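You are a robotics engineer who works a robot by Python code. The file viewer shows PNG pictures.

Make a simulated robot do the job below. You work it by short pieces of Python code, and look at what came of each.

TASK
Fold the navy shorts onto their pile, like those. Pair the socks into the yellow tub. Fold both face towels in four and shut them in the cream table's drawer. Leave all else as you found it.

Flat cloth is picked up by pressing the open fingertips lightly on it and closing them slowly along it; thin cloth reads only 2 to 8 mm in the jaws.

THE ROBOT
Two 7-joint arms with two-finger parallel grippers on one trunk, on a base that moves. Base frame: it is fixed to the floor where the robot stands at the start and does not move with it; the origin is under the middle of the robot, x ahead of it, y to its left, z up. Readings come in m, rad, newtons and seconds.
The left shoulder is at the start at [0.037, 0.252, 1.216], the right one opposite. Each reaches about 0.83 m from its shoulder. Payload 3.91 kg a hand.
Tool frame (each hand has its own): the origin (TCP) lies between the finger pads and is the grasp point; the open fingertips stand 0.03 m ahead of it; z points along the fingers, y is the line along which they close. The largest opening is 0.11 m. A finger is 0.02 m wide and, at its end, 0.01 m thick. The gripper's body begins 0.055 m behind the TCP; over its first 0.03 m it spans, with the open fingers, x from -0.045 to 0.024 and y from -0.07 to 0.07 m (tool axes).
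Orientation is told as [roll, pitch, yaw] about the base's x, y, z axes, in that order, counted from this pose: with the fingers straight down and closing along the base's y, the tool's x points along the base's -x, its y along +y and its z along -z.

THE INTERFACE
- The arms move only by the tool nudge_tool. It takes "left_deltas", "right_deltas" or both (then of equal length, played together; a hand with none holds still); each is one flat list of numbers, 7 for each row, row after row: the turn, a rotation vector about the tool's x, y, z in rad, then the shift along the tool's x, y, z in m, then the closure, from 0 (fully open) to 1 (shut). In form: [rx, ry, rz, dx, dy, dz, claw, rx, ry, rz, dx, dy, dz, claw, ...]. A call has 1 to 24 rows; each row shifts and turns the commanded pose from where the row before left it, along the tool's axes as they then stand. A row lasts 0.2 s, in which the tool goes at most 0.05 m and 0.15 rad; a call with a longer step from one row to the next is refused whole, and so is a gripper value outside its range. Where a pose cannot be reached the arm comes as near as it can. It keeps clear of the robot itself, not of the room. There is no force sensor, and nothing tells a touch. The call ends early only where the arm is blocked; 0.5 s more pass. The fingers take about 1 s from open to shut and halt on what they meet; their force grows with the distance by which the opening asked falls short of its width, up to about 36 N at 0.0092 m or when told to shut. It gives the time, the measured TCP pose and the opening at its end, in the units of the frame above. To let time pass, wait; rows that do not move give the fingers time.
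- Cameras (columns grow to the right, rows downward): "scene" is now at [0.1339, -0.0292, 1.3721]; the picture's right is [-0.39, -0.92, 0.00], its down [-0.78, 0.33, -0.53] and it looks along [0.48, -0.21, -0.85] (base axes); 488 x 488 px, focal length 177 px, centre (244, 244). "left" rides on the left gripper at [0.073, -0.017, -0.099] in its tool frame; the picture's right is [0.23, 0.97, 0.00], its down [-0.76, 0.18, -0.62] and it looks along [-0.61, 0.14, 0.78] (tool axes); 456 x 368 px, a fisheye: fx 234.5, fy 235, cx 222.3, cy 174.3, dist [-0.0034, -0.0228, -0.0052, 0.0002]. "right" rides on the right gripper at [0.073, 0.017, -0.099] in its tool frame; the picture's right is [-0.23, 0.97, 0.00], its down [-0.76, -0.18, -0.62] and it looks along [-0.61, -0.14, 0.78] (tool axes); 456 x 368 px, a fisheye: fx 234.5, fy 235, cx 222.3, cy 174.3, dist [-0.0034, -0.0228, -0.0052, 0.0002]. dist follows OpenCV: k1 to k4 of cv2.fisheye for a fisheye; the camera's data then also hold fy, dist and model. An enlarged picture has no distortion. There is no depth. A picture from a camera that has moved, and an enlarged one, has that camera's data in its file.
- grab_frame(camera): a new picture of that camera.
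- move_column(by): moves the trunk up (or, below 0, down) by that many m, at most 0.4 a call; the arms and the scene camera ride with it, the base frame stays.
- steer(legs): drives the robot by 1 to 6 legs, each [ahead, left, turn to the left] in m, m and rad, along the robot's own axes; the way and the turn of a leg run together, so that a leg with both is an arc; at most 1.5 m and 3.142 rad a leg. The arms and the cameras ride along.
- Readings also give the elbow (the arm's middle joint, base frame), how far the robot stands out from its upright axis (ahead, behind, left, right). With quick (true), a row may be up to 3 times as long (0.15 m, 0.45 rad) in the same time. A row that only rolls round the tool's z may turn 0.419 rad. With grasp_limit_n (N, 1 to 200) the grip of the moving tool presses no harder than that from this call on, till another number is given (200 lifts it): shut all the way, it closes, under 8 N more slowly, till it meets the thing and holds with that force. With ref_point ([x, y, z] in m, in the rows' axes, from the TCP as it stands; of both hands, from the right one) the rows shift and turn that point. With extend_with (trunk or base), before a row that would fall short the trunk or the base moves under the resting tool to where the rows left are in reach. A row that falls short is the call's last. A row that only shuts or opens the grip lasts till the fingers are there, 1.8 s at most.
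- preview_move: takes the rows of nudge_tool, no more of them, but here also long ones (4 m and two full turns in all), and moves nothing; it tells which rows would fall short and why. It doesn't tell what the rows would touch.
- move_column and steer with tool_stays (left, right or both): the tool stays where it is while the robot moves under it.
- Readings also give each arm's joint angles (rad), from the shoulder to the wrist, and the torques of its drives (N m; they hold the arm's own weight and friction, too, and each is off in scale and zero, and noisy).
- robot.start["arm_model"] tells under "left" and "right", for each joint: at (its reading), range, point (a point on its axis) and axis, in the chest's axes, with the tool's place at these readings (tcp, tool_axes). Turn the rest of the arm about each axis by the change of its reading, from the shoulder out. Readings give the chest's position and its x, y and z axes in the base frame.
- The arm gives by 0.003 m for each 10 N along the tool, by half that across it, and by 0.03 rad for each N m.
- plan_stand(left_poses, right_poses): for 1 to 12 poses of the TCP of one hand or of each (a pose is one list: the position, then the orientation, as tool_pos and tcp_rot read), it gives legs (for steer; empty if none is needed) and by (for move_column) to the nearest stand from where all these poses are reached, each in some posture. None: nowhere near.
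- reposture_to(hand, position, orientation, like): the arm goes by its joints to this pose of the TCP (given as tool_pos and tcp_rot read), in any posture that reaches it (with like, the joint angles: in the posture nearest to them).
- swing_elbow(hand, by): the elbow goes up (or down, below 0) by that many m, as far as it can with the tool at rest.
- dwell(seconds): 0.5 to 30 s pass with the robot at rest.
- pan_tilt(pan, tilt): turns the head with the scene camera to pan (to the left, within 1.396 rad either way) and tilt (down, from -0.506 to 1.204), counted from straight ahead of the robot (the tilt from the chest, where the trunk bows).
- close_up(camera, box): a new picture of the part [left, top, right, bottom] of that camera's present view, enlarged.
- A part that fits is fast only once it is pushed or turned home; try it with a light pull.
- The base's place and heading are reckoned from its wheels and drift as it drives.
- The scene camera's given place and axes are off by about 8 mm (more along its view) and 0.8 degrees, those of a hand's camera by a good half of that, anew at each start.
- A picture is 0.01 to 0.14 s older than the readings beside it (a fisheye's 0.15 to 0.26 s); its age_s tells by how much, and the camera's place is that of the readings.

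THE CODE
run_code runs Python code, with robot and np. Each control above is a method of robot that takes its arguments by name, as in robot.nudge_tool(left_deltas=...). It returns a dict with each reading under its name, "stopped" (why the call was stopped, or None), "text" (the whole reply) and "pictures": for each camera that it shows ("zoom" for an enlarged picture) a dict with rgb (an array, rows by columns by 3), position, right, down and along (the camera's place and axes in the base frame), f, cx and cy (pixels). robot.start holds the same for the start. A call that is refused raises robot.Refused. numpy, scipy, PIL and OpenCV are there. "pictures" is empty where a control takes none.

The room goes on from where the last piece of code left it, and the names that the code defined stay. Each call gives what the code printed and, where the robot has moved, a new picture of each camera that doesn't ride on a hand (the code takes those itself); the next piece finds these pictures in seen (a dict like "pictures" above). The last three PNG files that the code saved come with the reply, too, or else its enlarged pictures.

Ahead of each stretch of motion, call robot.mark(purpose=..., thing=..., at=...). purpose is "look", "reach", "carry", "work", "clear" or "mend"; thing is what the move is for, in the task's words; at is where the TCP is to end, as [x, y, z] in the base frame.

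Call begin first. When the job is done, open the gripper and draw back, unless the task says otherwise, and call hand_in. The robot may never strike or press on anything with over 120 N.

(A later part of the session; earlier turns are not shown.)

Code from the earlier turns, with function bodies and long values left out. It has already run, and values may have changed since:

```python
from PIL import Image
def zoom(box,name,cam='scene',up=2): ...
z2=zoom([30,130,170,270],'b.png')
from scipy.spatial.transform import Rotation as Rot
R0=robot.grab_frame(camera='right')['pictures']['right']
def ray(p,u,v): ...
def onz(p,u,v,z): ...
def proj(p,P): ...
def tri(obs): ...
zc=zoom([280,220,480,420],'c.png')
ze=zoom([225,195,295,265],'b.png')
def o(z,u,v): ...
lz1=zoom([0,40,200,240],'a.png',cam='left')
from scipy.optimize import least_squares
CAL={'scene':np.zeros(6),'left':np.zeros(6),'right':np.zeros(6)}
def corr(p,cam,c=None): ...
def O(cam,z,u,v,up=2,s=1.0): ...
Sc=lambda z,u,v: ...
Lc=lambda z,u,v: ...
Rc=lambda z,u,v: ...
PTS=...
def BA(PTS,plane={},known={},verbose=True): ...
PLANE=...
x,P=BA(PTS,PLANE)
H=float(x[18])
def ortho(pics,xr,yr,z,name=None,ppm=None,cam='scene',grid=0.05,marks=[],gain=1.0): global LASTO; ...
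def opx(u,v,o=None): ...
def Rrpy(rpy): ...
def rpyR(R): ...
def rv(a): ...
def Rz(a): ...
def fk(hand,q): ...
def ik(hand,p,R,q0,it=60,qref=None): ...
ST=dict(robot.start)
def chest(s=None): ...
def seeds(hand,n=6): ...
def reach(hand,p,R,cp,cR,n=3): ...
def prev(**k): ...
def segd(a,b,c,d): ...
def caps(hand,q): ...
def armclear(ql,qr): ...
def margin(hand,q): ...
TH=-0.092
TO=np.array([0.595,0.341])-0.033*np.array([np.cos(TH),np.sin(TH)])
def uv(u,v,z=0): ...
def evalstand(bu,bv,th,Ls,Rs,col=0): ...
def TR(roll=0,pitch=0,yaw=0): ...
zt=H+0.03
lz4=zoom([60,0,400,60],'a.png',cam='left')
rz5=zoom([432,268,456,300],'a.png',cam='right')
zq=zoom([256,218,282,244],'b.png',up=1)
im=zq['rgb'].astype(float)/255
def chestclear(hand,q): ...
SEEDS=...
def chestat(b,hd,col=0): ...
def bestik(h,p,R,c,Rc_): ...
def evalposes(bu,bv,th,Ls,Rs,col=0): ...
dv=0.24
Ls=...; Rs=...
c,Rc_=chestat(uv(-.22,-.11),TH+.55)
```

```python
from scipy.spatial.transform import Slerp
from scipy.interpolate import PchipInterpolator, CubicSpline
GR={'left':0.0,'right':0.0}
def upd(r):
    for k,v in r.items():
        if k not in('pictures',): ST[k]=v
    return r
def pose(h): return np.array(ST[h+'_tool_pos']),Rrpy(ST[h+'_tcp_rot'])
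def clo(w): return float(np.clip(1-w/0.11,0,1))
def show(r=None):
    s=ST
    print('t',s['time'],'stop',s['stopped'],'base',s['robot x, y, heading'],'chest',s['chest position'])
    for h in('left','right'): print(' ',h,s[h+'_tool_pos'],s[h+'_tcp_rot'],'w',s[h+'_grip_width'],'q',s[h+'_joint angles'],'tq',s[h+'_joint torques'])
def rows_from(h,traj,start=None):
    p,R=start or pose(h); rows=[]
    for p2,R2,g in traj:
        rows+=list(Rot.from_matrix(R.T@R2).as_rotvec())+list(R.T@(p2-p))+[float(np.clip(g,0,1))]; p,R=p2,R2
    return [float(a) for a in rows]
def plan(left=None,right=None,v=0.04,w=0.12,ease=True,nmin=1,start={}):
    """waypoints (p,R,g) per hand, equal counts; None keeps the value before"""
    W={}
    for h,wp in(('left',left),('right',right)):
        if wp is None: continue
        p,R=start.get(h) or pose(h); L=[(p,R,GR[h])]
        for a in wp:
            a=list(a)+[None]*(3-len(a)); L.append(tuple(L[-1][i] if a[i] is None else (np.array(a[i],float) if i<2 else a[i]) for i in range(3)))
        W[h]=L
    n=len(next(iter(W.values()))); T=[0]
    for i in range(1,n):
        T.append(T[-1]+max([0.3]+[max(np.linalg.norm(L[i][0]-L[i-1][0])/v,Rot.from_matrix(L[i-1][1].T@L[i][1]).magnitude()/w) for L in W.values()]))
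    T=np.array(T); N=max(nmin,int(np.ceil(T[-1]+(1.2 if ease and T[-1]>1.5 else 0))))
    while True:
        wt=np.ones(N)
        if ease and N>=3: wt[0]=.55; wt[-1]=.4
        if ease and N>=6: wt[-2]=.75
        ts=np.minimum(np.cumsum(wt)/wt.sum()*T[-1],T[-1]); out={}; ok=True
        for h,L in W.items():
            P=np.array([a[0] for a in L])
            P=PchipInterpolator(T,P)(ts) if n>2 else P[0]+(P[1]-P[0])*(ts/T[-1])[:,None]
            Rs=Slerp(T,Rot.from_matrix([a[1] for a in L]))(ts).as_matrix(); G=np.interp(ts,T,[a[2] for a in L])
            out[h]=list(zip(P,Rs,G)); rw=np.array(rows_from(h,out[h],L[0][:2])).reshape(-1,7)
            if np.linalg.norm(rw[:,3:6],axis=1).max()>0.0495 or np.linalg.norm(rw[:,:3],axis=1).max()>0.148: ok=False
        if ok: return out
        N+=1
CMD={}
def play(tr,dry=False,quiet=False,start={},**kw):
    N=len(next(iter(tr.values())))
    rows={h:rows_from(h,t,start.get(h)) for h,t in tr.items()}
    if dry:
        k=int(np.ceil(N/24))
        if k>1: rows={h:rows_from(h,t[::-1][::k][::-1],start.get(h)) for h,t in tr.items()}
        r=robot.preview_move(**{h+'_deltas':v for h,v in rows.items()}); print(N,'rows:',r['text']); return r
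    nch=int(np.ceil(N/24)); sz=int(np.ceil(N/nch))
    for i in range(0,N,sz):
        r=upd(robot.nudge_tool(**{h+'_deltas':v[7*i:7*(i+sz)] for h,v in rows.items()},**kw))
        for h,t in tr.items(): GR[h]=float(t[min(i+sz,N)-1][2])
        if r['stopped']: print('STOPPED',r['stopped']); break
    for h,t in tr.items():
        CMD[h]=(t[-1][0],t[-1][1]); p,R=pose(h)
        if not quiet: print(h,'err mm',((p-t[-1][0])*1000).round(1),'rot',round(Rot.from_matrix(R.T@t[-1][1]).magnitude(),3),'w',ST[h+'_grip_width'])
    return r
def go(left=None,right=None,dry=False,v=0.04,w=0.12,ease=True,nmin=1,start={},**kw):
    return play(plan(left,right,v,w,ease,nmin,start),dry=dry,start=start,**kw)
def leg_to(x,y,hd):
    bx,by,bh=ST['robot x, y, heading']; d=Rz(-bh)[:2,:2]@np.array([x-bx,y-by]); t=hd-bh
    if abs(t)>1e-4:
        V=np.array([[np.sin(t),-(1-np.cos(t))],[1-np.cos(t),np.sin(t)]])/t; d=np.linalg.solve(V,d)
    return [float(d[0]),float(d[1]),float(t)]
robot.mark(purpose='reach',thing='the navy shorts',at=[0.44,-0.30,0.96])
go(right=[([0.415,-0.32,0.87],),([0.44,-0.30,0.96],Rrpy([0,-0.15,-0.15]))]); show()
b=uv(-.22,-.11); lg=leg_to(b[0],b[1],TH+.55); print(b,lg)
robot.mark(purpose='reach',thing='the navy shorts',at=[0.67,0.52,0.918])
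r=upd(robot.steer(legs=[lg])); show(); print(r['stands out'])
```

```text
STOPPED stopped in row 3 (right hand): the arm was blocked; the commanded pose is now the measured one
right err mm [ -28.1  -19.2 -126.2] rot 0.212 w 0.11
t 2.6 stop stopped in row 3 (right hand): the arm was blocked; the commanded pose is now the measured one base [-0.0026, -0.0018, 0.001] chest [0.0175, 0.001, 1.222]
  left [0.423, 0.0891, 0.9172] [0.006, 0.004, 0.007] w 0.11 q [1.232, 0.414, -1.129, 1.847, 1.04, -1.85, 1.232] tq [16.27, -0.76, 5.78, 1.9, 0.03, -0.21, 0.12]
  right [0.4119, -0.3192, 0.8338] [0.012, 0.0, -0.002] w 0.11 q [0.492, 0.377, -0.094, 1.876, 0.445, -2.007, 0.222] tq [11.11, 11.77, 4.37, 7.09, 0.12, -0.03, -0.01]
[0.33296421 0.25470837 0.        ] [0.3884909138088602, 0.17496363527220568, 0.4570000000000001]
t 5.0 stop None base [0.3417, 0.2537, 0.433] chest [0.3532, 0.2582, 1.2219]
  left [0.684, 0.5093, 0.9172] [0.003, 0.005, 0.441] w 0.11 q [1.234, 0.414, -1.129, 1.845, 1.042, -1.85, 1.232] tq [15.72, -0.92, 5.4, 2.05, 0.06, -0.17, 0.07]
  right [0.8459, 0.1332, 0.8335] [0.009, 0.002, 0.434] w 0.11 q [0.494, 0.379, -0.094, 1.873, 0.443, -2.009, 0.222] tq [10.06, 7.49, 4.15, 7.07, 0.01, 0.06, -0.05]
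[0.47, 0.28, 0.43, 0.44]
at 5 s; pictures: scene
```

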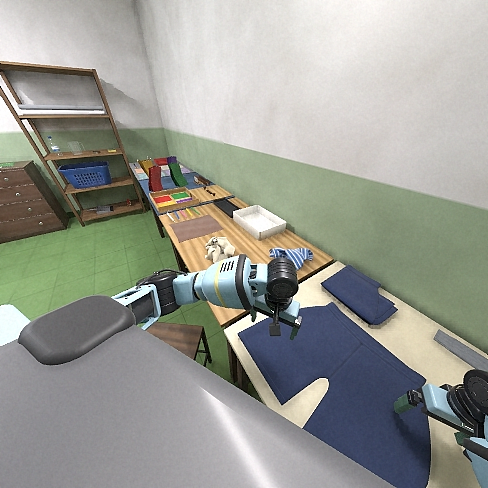

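```python
class Stop(Exception): pass
_play=play
def play(tr,dry=False,quiet=False,start={},check=True,**kw):
    if not dry and check:
        N=len(next(iter(tr.values()))); k=int(np.ceil(N/24))
        r=robot.preview_move(**{h+'_deltas':rows_from(h,t[::-1][::k][::-1],start.get(h)) for h,t in tr.items()})
        if 'short' in r['text'] and 'would fall short' in r['text']: raise Stop('preview: '+r['text'])
    r=_play(tr,dry=dry,quiet=quiet,start=start,**kw)
    if not dry and r['stopped']: show(); raise Stop(r['stopped'])
    return r
for u,v in [(150,160),(170,420)]: print('wall foot',onz(corr(lz4,'left'),u/2,v/2,0).round(3))
robot.mark(purpose='look',thing='the navy shorts',at=ST['left_tool_pos'])
r=upd(robot.pan_tilt(pan=-0.55,tilt=0.9))
S2=robot.grab_frame(camera='scene')['pictures']['scene']
ortho([S2],(0.45,1.35),(-0.65,0.75),H+0.004,'a.png',ppm=900);
```

```text
wall foot [ 0.081 -0.419  0.   ]
wall foot [ 0.407 -0.449  0.   ]
at 7 s; pictures: scene, a.png
```

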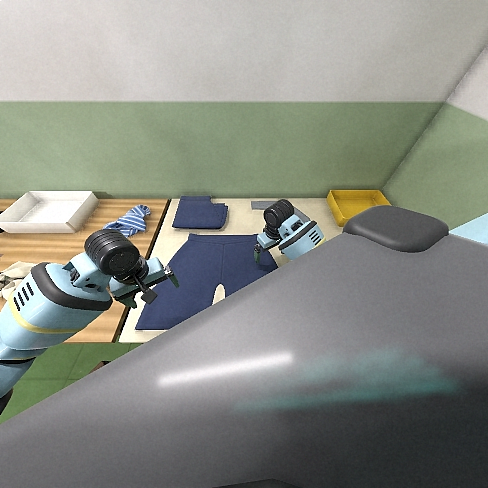

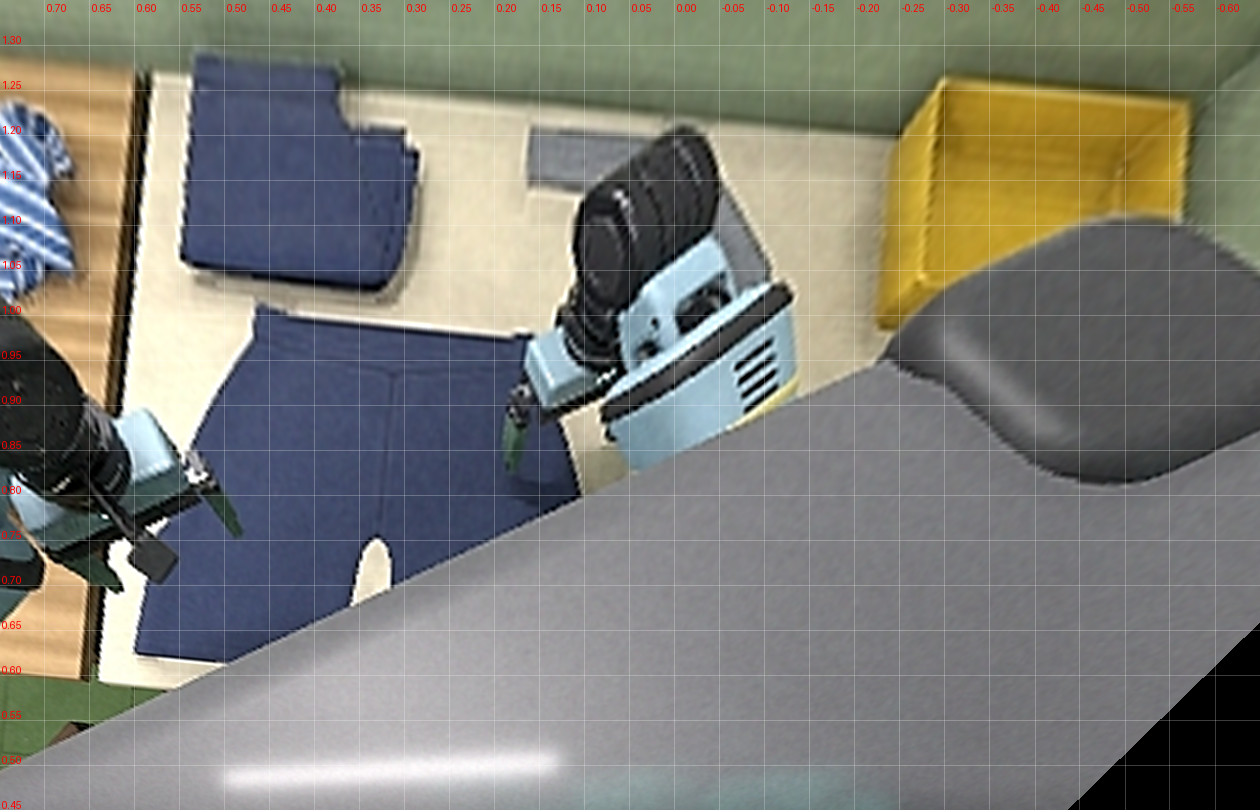

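```python
z4=zoom([160,180,290,310],'a.png')
z5=zoom([105,250,215,360],'b.png')
L1=robot.grab_frame(camera='left')['pictures']['left']; R1=robot.grab_frame(camera='right')['pictures']['right']
def sidebyside(ps,name,up=2):
    im=Image.fromarray(np.concatenate([p['rgb'] for p in ps],0)); im.resize((im.width*up,im.height*up),Image.LANCZOS).save(name)
sidebyside([L1,R1],'c.png')
```

```text
at 7 s; pictures: a.png, b.png, c.png
```

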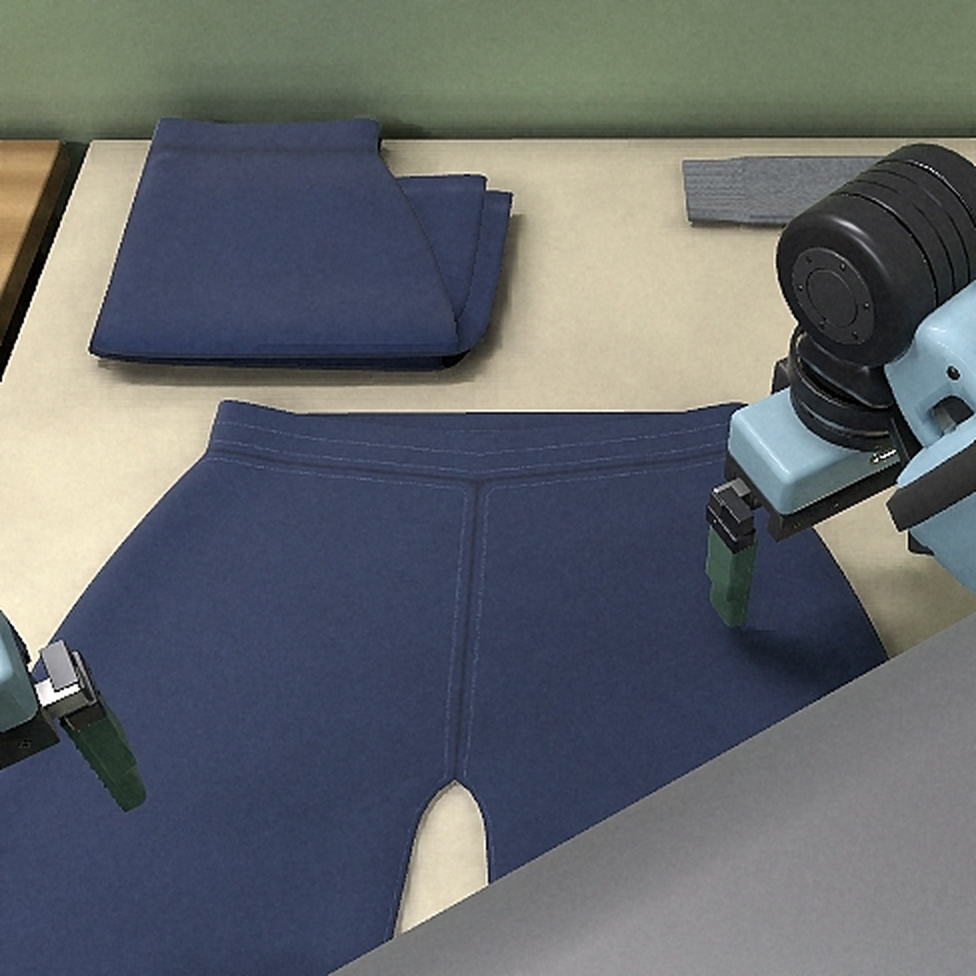

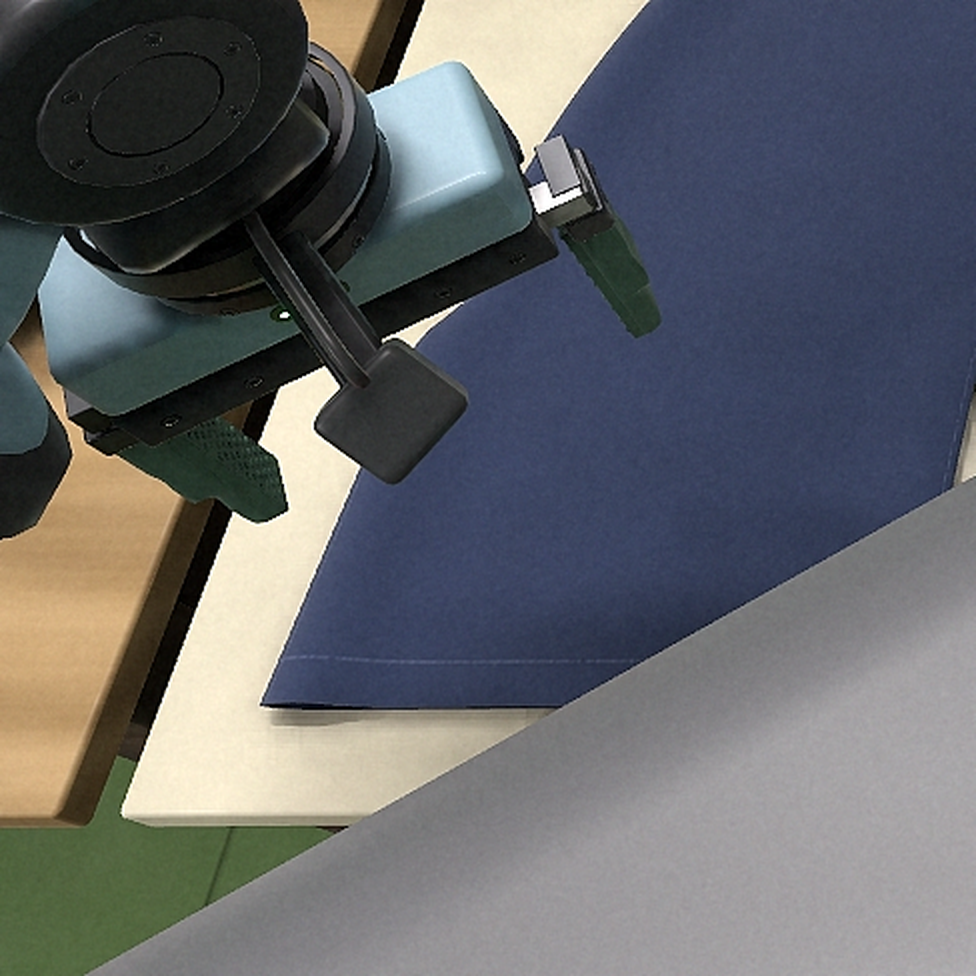

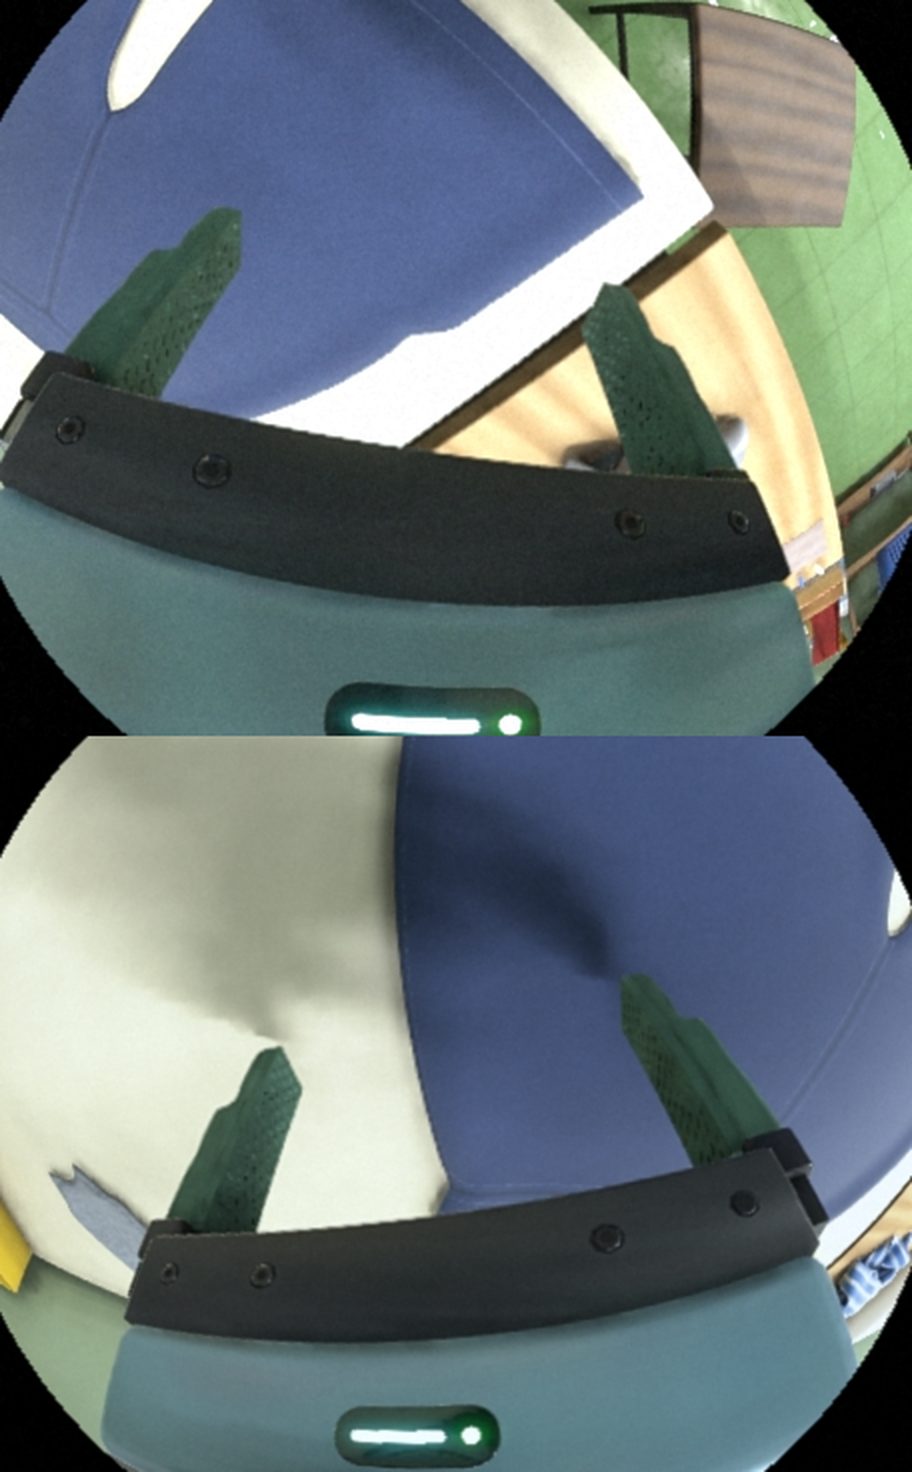

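```python
STANDS={0:np.array([0,0,0.]),1:np.array([0.3417,0.2537,0.])}
for p in (z4,z5,L1,R1,S2): p['stand']=1
def drift(q,k,d):
    if not k: return q
    R=Rz(d[2]); q=dict(q); q['position']=R@(q['position']-STANDS[k])+STANDS[k]+[d[0],d[1],0]
    for a in('right','down','along'): q[a]=R@q[a]
    return q
def BA(PTS,plane={},known={},verbose=True,P0={}):
    names=list(PTS); ns=len(STANDS)-1
    X0=[P0[n] if n in P0 else tri([(corr(z,c),u,v) for c,z,u,v,s in PTS[n]])[0] if n not in known else known[n][0] for n in names]
    x0=np.concatenate([CAL['scene'],CAL['left'],CAL['right'],[H],np.zeros(3*ns),np.ravel(X0)]); o0=19+3*ns
    def res(x,det=False):
        cal={'scene':x[:6],'left':x[6:12],'right':x[12:18]}; h=x[18]; X=x[o0:].reshape(-1,3); out=[]; D={}; dr=x[19:o0].reshape(-1,3); C={}
        for i,n in enumerate(names):
            for c,z,u,v,s in PTS[n]:
                if id(z) not in C: k=z.get('stand',0); C[id(z)]=drift(corr(z,c,cal[c]),k,dr[k-1])
                oo,d=ray(C[id(z)],u,v); e=X[i]-oo; dist=np.linalg.norm(e); e=e/dist
                rr=(d-e)/(s*(0.0015 if c=='scene' else np.hypot(.003,.002/dist))); out+=list(rr); D.setdefault(n,[]).append(round(float(np.linalg.norm(rr)),1))
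            if n in plane: out.append((X[i][2]-h-plane[n][0])/plane[n][1])
            if n in known:
                k=known[n][2]; Pk=known[n][0]
                if k: Pk=Rz(dr[k-1][2])@(Pk-STANDS[k])+STANDS[k]+[dr[k-1][0],dr[k-1][1],0]
                out+=list((X[i]-Pk)/known[n][1])
        out+=list(cal['scene']/np.array([.009]*3+[.005,.005,.01]))
        for c in('left','right'): out+=list(cal[c]/np.array([.005]*3+[.004]*3))
        out+=list((dr/np.array([.01,.01,.015])).ravel())
        return D if det else np.array(out)
    s=least_squares(res,x0,loss='soft_l1',f_scale=2,x_scale='jac',max_nfev=30)
    x=s.x; sd=np.sqrt(np.diag(np.linalg.pinv(s.jac.T@s.jac))); D=res(x,True)
    print('scene',x[:6].round(4),sd[:6].round(4)); print('left',x[6:12].round(4)); print('right',x[12:18].round(4)); print('h',x[18].round(4),sd[18].round(4),'drift',x[19:o0].round(4))
    P={n:x[o0+3*i:o0+3+3*i] for i,n in enumerate(names)}
    if verbose:
        for n in names: print(n,P[n].round(4),D[n])
    return x,P
PTS['tblFL']+=[Sc(z5,121,816),Lc(L1,714,208)]
PTS['shortsFL']+=[Sc(z5,260,705),Lc(L1,644,197)]
PTS['tblBL']+=[Sc(z4,92,140)]
PTS['woodBR']+=[Sc(z4,62,142)]
PTS['pile1']+=[Sc(z4,486,175)]; PTS['pile2']+=[Sc(z4,513,192)]
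PTS['crotch']=[Sc(z4,455,780),Lc(L1,114,110),Rc(R1,890,936-736)]
PTS['seamT']=[Sc(z4,478,477),Sc(ze,519,705),Lc(L1,48,312)]
PTS['pileNL']=[Sc(z4,89,350),Sc(ze,170,418),Sc(z2,187,411)]
PTS['pileFL']=[Sc(z4,160,119),Sc(ze,385,242),Sc(z2,246,220)]
PTS['cuff2']=[Sc(z4,682,160),Sc(z2,768,181),Sc(zc,87,48)]
PTS['s2toe']+=[Rc(R1,50,1172-736)]
PLANE.update({'crotch':(.004,.003),'seamT':(.008,.004),'cuff2':(.005,.003)})
pl,Rl=pose('left'); pr,Rr=pose('right')
KN={'lf_r':(pl+Rl@[0,-.061,.03],.004,1),'lf_l':(pl+Rl@[0,.059,.03],.004,1),'rf_l':(pr+Rr@[0,.061,.03],.004,1)}
PTS['lf_r']=[Sc(z5,648,332)];PTS['lf_l']=[Sc(z5,272,516)];PTS['rf_l']=[Sc(z4,733,625)]
x,P=BA(PTS,PLANE,KN,P0=P)
for k in KN: print(k,KN[k][0].round(4))
```

```text
scene [-0.0135 -0.0058 -0.0139 -0.005   0.003  -0.0201] [0.0022 0.0022 0.0021 0.0017 0.0023 0.002 ]
left [-0.0019 -0.0003  0.0022  0.0032  0.0069  0.0034]
right [-0.0006 -0.0005 -0.0014 -0.0015  0.001  -0.002 ]
h 0.7848 0.0037 drift [-0.0026 -0.0001  0.0001]
orangeL [ 0.5858 -0.1841  0.7898] [0.2, 0.1, 0.4]
toe a [0.6365 0.0066 0.7889] [0.4, 0.4, 0.5]
toe b [ 0.6052 -0.012   0.7898] [0.8, 1.2, 0.7]
s2toe [ 1.0101 -0.1102  0.7896] [0.9, 1.0, 0.2]
orangeR [ 0.5691 -0.3929  0.8124] [0.3, 0.3]
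cuff [ 0.8908 -0.1978  0.7896] [0.6, 0.6]
tblFL [0.5909 0.642  0.7847] [0.6, 1.2, 0.6, 0.5, 0.2, 0.3]
shortsFL [0.6204 0.6    0.7929] [0.3, 0.2, 0.2, 0.3, 0.1, 0.5]
tblBL [1.2743 0.5822 0.785 ] [0.9, 0.3, 0.6]
woodBR [1.2713 0.6011 0.7873] [0.8, 0.9, 0.2]
waistR [0.9723 0.1508 0.7941] [0.3, 0.4, 0.2]
hbaseL [ 0.5324 -0.0989  0.7061] [0.5, 0.5, 0.5, 0.7]
hbaseR [ 0.5196 -0.2381  0.7048] [0.8, 0.5, 0.7, 0.3]
drawerBL [0.5456 0.0406 0.6503] [0.1, 0.6, 0.4]
pile1 [1.1817 0.2996 0.8066] [0.5, 0.4, 0.4]
pile2 [1.1634 0.2822 0.8059] [0.5, 0.1, 0.4]
crotch [0.7503 0.33   0.7883] [0.2, 0.2, 0.5]
seamT [0.9352 0.3131 0.7891] [1.2, 1.2, 1.0]
pileNL [1.0348 0.5366 0.8163] [1.9, 0.7, 2.2]
pileFL [1.254  0.5219 0.8154] [0.7, 0.2, 0.9]
cuff2 [1.2038 0.1634 0.7913] [0.9, 0.2, 1.3]
lf_r [0.7047 0.4503 0.8858] [0.2]
lf_l [0.6525 0.5608 0.8869] [0.2]
rf_l [0.8155 0.1838 0.8041] [0.3]
lf_r [0.7095 0.4528 0.8877]
lf_l [0.6582 0.5613 0.8883]
rf_l [0.8194 0.1879 0.8043]
at 7 s; pictures: none, as the robot has not moved
```

```python
CAL['scene']=x[:6].copy();CAL['left']=x[6:12].copy();CAL['right']=x[12:18].copy(); H=float(x[18]); PBA=P
def touv(p): return Rz(-TH)[:2,:2]@(np.array(p[:2])-TO)
def orthoT(pics,ur,vr,z,name=None,ppm=None,cam='scene',grid=0.05,marks=[],gain=1.0):
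    """top view in table axes"""
    qs=[]
    for p in pics:
        c=cam if not isinstance(p,tuple) else p[0]; p=p if not isinstance(p,tuple) else p[1]
        q=corr(p,c); R=Rz(-TH); q['position']=R@(q['position']-[TO[0],TO[1],0])
        for a in('right','down','along'): q[a]=R@q[a]
        qs.append(q)
    CAL['none']=np.zeros(6)
    return ortho(qs,ur,vr,z,name,ppm,'none',grid,marks,gain)
orthoT([S2,z5,z4],(-0.05,0.72),(-0.35,0.35),H+0.006,'a.png',ppm=1400,gain=1.4)
for n in('tblFL','tblBL','shortsFL','crotch','seamT','waistR','pileNL','pileFL','pile1','pile2','hbaseL','hbaseR','drawerBL'): print(n,touv(P[n]+[.0026,0,0]).round(3))
print('hemR',touv(onz(corr(lz1,'left'),352,390,H+.008)))
```

```text
tblFL [0.004 0.3  ]
tblBL [0.69  0.303]
shortsFL [0.037 0.26 ]
crotch [0.191 0.004]
seamT [0.377 0.004]
waistR [ 0.429 -0.155]
pileNL [0.456 0.235]
pileFL [0.675 0.241]
pile1 [0.624 0.013]
pile2 [ 0.607 -0.006]
hbaseL [ 0.014 -0.444]
hbaseR [ 0.014 -0.583]
drawerBL [ 0.014 -0.303]
hemR [ 0.03503219 -0.25514947]
at 7 s; pictures: a.png
```

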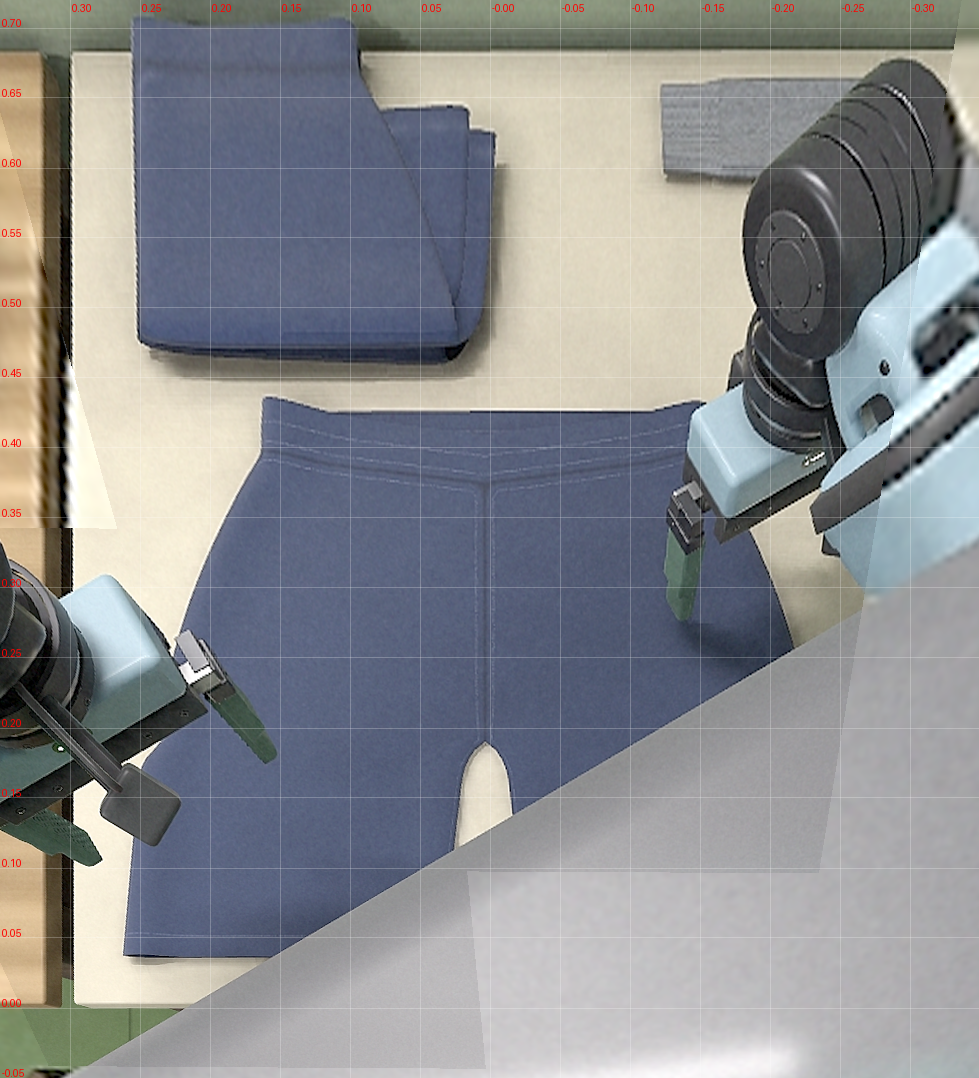

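```python
def at(u,v,h,R,g=None): return (uv(u,v,H+h)-0.03*R[:,2],R,g)
def tip(h):
    p,R=pose(h); t=p+0.03*R[:,2]; return np.append(touv(t),t[2]-H)
RL=TR(0,0,0); RR=TR(0,-0.2,0)
gL=(0.08,0.243); gR=(0.385,0.152); g0=clo(0.06)
Lw=[at(0.10,0.245,0.10,TR(0,0,.4),0.1),at(0.085,0.243,0.07,TR(0,0,.1),0.3),at(*gL,0.018,RL,g0)]
Rw=[at(0.32,-0.10,0.06,TR(0,-.15,.4),0.1),at(0.375,0.12,0.06,TR(0,-.2,.08),0.35),at(*gR,0.018,RR,g0)]
print(tip('left'),tip('right'))
go(Lw,Rw,dry=True)
robot.mark(purpose='reach',thing='the navy shorts',at=list(Lw[-1][0]))
go(Lw,Rw); show()
def handpics(name='c.png'):
    global LP,RP
    LP=robot.grab_frame(camera='left')['pictures']['left']; RP=robot.grab_frame(camera='right')['pictures']['right']
    sidebyside([LP,RP],name)
handpics()
```

```text
[0.10571259 0.1744021  0.10317212] [ 0.30123375 -0.18451113  0.01877366]
11 rows: right hand would fall short: row 11 (row 11: the arm is stretched; short by 0.003 m and 0.0 rad; the last pose is in reach with the trunk moved by -0.1 m; with extend_with the robot looks for a place from which the rows are in reach)
Traceback (most recent call last):
  File "code22", line 11, in <module>
    go(Lw,Rw); show()
    ~~^^^^^^^
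  File "code17", line 63, in go
    return play(plan(left,right,v,w,ease,nmin,start),dry=dry,start=start,**kw)
  File "code18", line 7, in play
    if 'short' in r['text'] and 'would fall short' in r['text']: raise Stop('preview: '+r['text'])
                                                                 ^^^^^^^^^^^^^^^^^^^^^^^^^^^^^^^^^
Stop: preview: right hand would fall short: row 11 (row 11: the arm is stretched; short by 0.003 m and 0.0 rad; the last pose is in reach with the trunk moved by -0.1 m; with extend_with the robot looks for a place from which the rows are in reach)
at 7 s; pictures: scene
```

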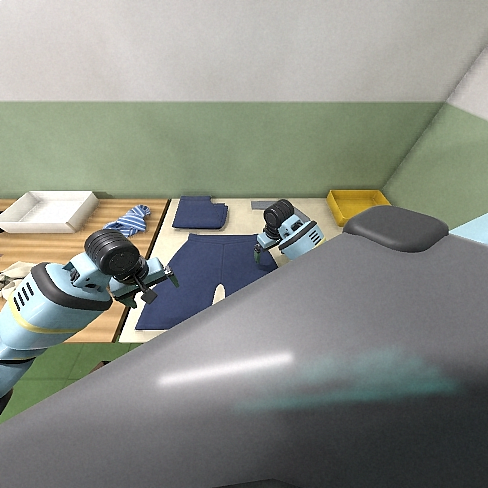

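```python
RR=TR(0,-0.36,0); gR=(0.383,0.150)
Rw=[at(0.32,-0.10,0.06,TR(0,-.2,.4),0.1),at(0.372,0.12,0.06,TR(0,-.34,.08),0.35),at(*gR,0.018,RR,g0)]
r=go(Lw+[at(*gL,-0.005,RL,g0)],Rw+[at(*gR,-0.005,RR,g0)],dry=True)
def handpics(name='c.png'):
    global LP,RP
    LP=robot.grab_frame(camera='left')['pictures']['left']; RP=robot.grab_frame(camera='right')['pictures']['right']
    sidebyside([LP,RP],name)
if 'would fall short' not in r['text']:
    go(Lw,Rw); show(); handpics()
```

```text
12 rows: every row is in reach
left err mm [ 0.3 -0.4 -0.7] rot 0.003 w 0.0601
right err mm [ 0.4 -0.2 -0.8] rot 0.007 w 0.0598
t 9.4 stop None base [0.3417, 0.2537, 0.433] chest [0.3524, 0.2565, 1.2221]
  left [0.6644, 0.5783, 0.8321] [-0.002, 0.002, -0.092] w 0.0601 q [1.196, 0.607, -1.279, 1.761, 1.023, -1.557, 0.548] tq [15.12, 0.43, 5.64, 1.79, 0.01, -0.2, 0.14]
  right [0.9472, 0.459, 0.8301] [-0.007, -0.359, -0.092] w 0.0598 q [1.223, -0.215, -0.525, 0.637, -0.019, -1.367, 1.045] tq [19.21, -4.98, 1.34, 7.98, -0.23, 0.19, -0.08]
at 9 s; pictures: scene, c.png
```

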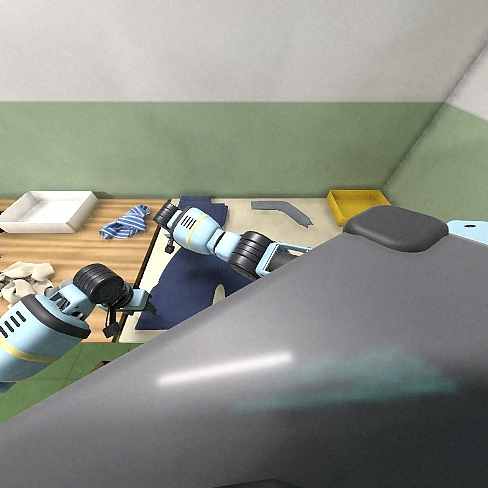

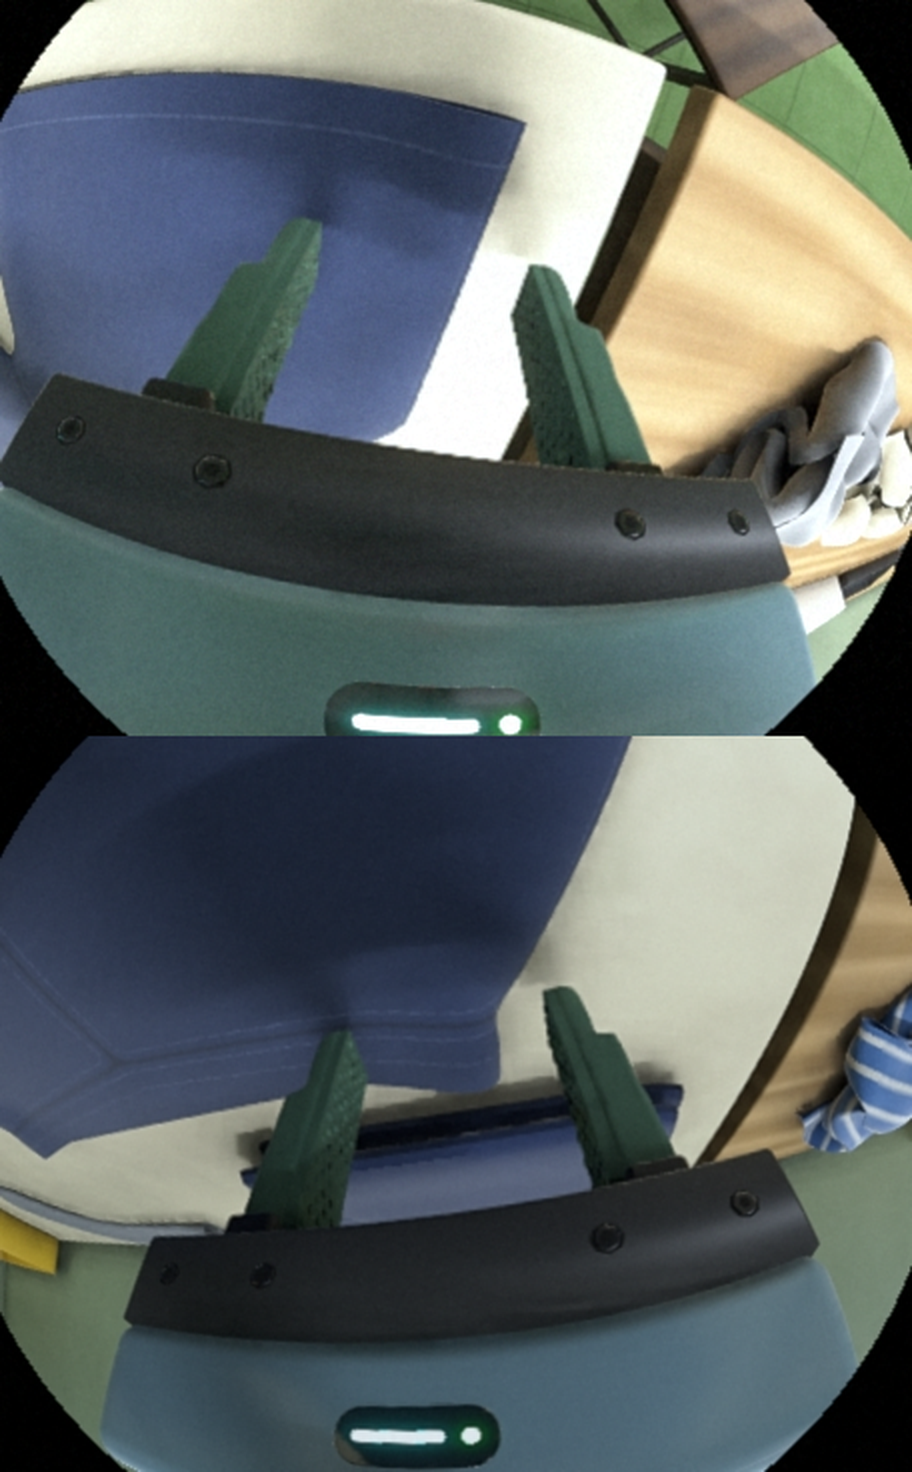

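```python
def fz(h,tq0,tq1=None):
    q=np.array(ST[h+'_joint angles']); t,R,pts,axs=fk(h,q); cp_,cR_=chest()
    tp=t+0.03*R[:,2]; J=np.cross(axs,tp-pts)@cR_.T
    d=np.array(tq1 if tq1 is not None else ST[h+'_joint torques'])-np.array(tq0)
    w=np.array([1,1,1,1,3,3,3.])
    return -np.linalg.lstsq(J*w[:,None],d*w,rcond=None)[0]
def tqs(): return {h:np.array(ST[h+'_joint torques']) for h in('left','right')}
T0=tqs()
robot.mark(purpose='reach',thing='the navy shorts',at=list(at(*gL,0,RL)[0]))
for hh in (0.003,0.0):
    go([at(*gL,hh,RL,g0)],[at(*gR,hh+0.001,RR,g0)],v=0.012,quiet=True)
    for h in('left','right'): print(hh,h,tip(h).round(4),fz(h,T0[h]).round(1),ST[h+'_joint torques'])
handpics()
```

```text
0.003 left [0.0797 0.2437 0.0035] [-0.2 -0.2 -1.2] [15.84, 0.78, 5.91, 2.03, -0.01, -0.11, 0.09]
0.003 right [0.3837 0.1503 0.0049] [-1.1 -0.2  1.1] [18.97, -4.74, 1.07, 7.65, -0.41, 0.33, 0.0]
0.0 left [ 0.0798  0.2428 -0.0003] [-0.3 -0.1  0.5] [15.17, 0.49, 5.56, 1.55, -0.02, -0.14, 0.05]
0.0 right [0.3831 0.1501 0.0032] [ 1.4 -0.9  4.3] [16.48, -6.24, 0.79, 5.75, 0.25, 0.04, 0.09]
at 11 s; pictures: scene, c.png
```

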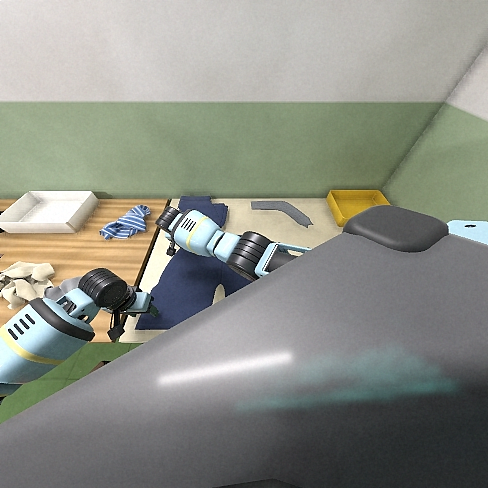

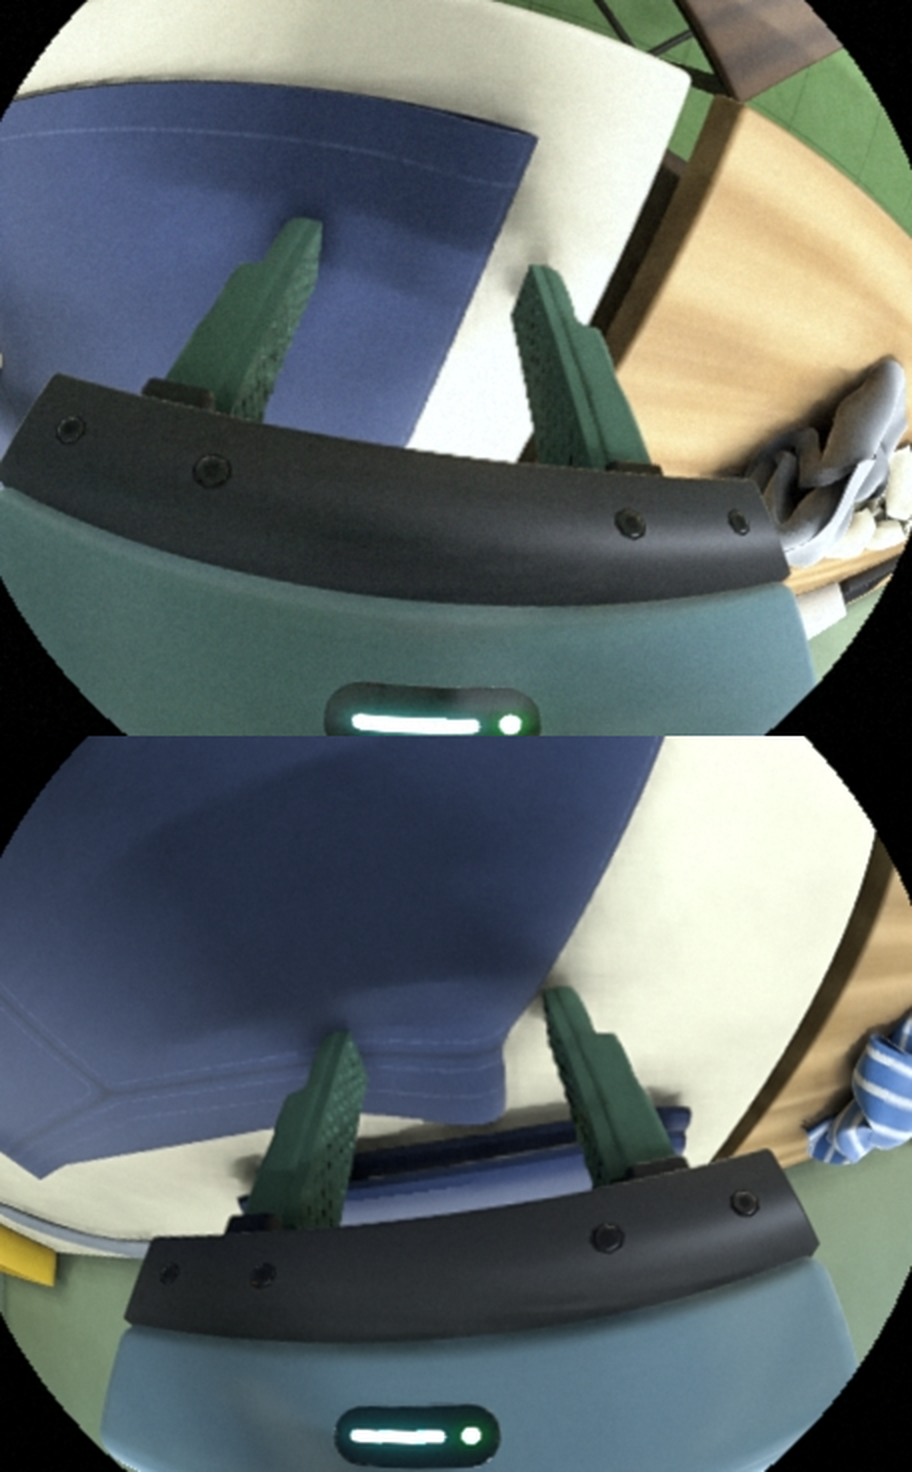

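```python
go([at(*gL,-0.003,RL,g0)],[at(*gR,0.001,RR,g0)],v=0.012,quiet=True,start=dict(CMD))
for h in('left','right'): print(h,tip(h).round(4),fz(h,T0[h]).round(1))
FL=fz('left',T0['left'])[2]
if FL>2.5:
    robot.mark(purpose='work',thing='the navy shorts',at=list(at(gL[0],gL[1]-0.026,-0.003,RL)[0]))
    go([at(gL[0],gL[1]-0.026,-0.003,RL,1.0)],[at(gR[0],gR[1]-0.026,0.001,RR,1.0)],nmin=9,ease=False,start=dict(CMD))
    for h in('left','right'): print(h,tip(h).round(4),fz(h,T0[h]).round(1))
handpics()
```

```text
left [ 0.0796  0.2425 -0.0026] [-0.4 -0.1  0.9]
right [0.383  0.1501 0.0032] [ 1.2 -1.   4.3]
at 11 s; pictures: scene, c.png
```

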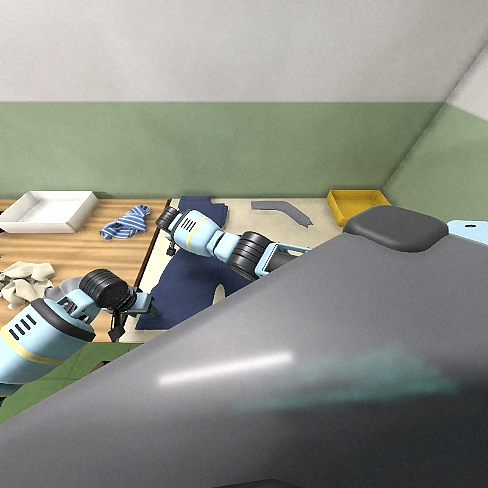

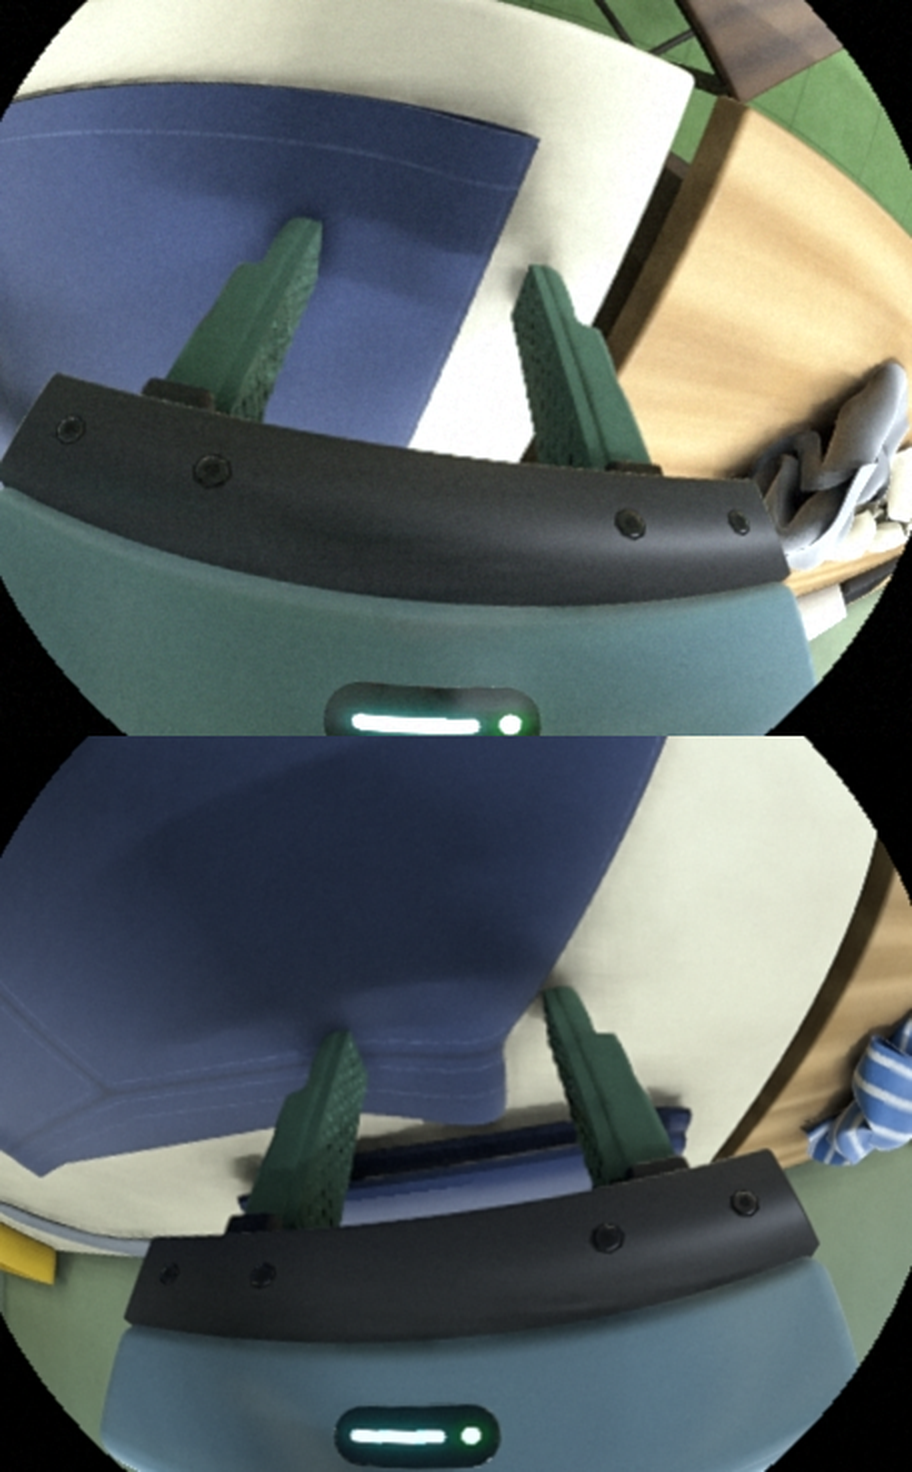

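```python
hL=-0.0055
go([at(*gL,hL,RL,g0)],[at(*gR,0.001,RR,g0)],v=0.012,quiet=True,start=dict(CMD))
for h in('left','right'): print(h,tip(h).round(4),fz(h,T0[h]).round(1))
FL=fz('left',T0['left'])[2]
if FL>2.5:
    robot.mark(purpose='work',thing='the navy shorts',at=list(at(gL[0],gL[1]-0.026,hL,RL)[0]))
    go([at(gL[0],gL[1]-0.026,hL,RL,1.0)],[at(gR[0],gR[1]-0.026,0.001,RR,1.0)],nmin=9,ease=False,start=dict(CMD))
    for h in('left','right'): print(h,tip(h).round(4),fz(h,T0[h]).round(1))
handpics()
```

```text
left [ 0.0808  0.2422 -0.0045] [-0.2 -0.   2.3]
right [0.3829 0.1501 0.0033] [ 0.3 -1.3  4.8]
at 12 s; pictures: scene, c.png
```

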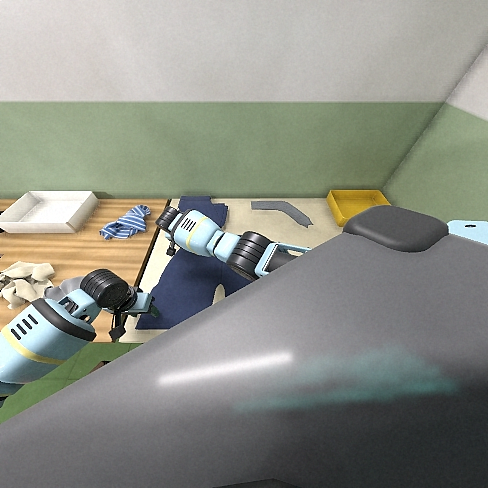

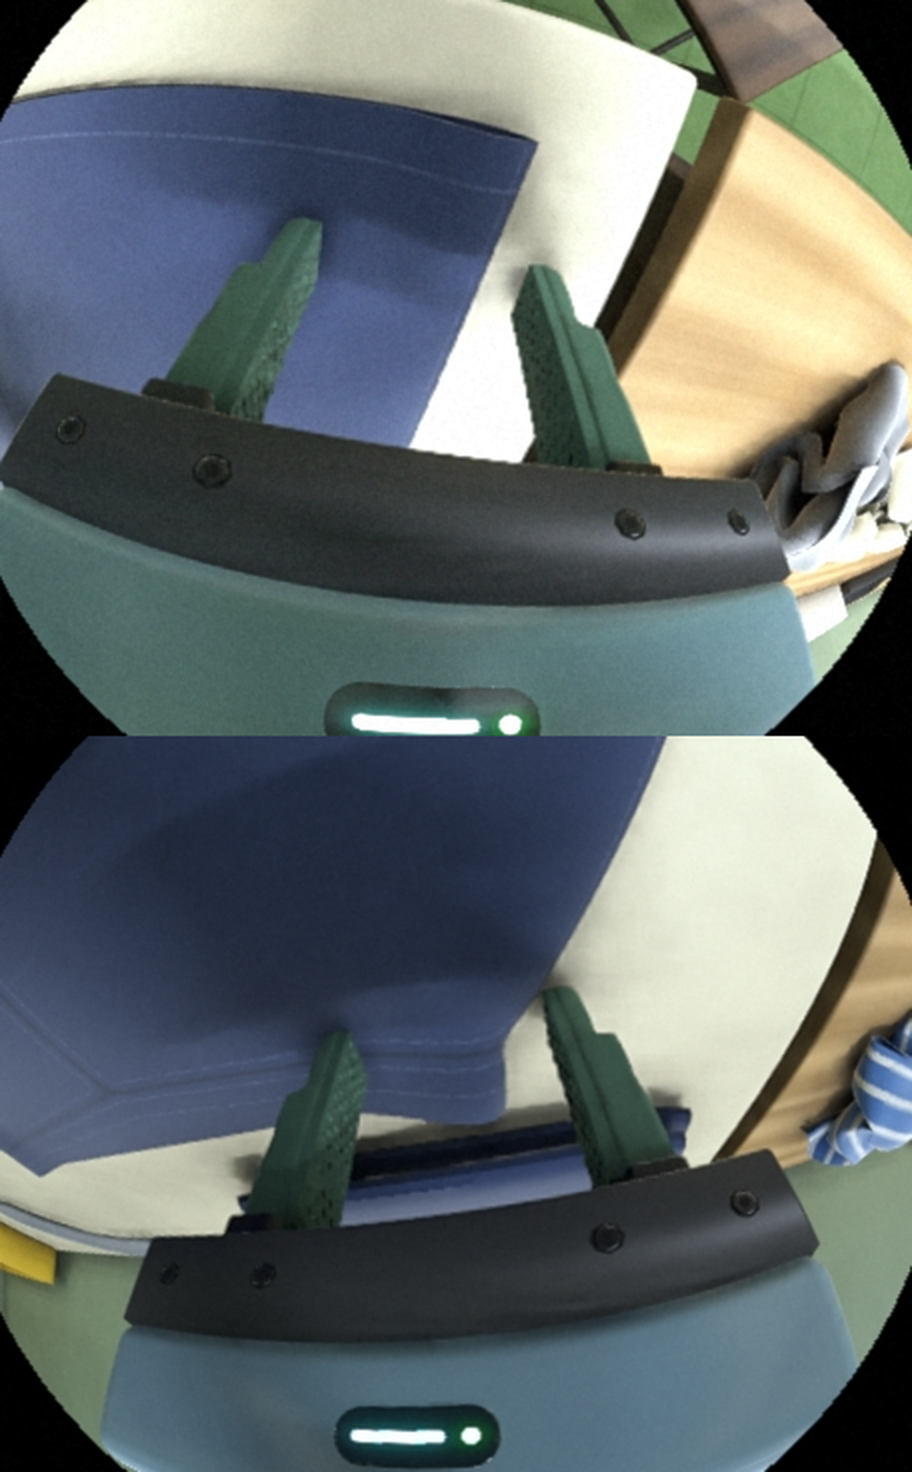

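```python
hL=-0.0065
robot.mark(purpose='work',thing='the navy shorts',at=list(at(gL[0],gL[1]-0.026,hL,RL)[0]))
go([at(gL[0],gL[1]-0.004,hL,RL,g0+.08),at(gL[0],gL[1]-0.026,hL,RL,1.0)],[at(gR[0],gR[1]-0.004,0.001,RR,g0+.08),at(gR[0],gR[1]-0.026,0.001,RR,1.0)],v=0.003,ease=False,start=dict(CMD))
for h in('left','right'): print(h,tip(h).round(4),fz(h,T0[h]).round(1))
handpics()
```

```text
left err mm [0.3 0.1 2.4] rot 0.007 w 0.0034
right err mm [-0.8  1.9  2.5] rot 0.012 w 0.0047
left [ 0.0805  0.2172 -0.0041] [1.2 1.5 4.5]
right [0.3823 0.126  0.0036] [-2.5  2.1  6.8]
at 14 s; pictures: scene, c.png
```

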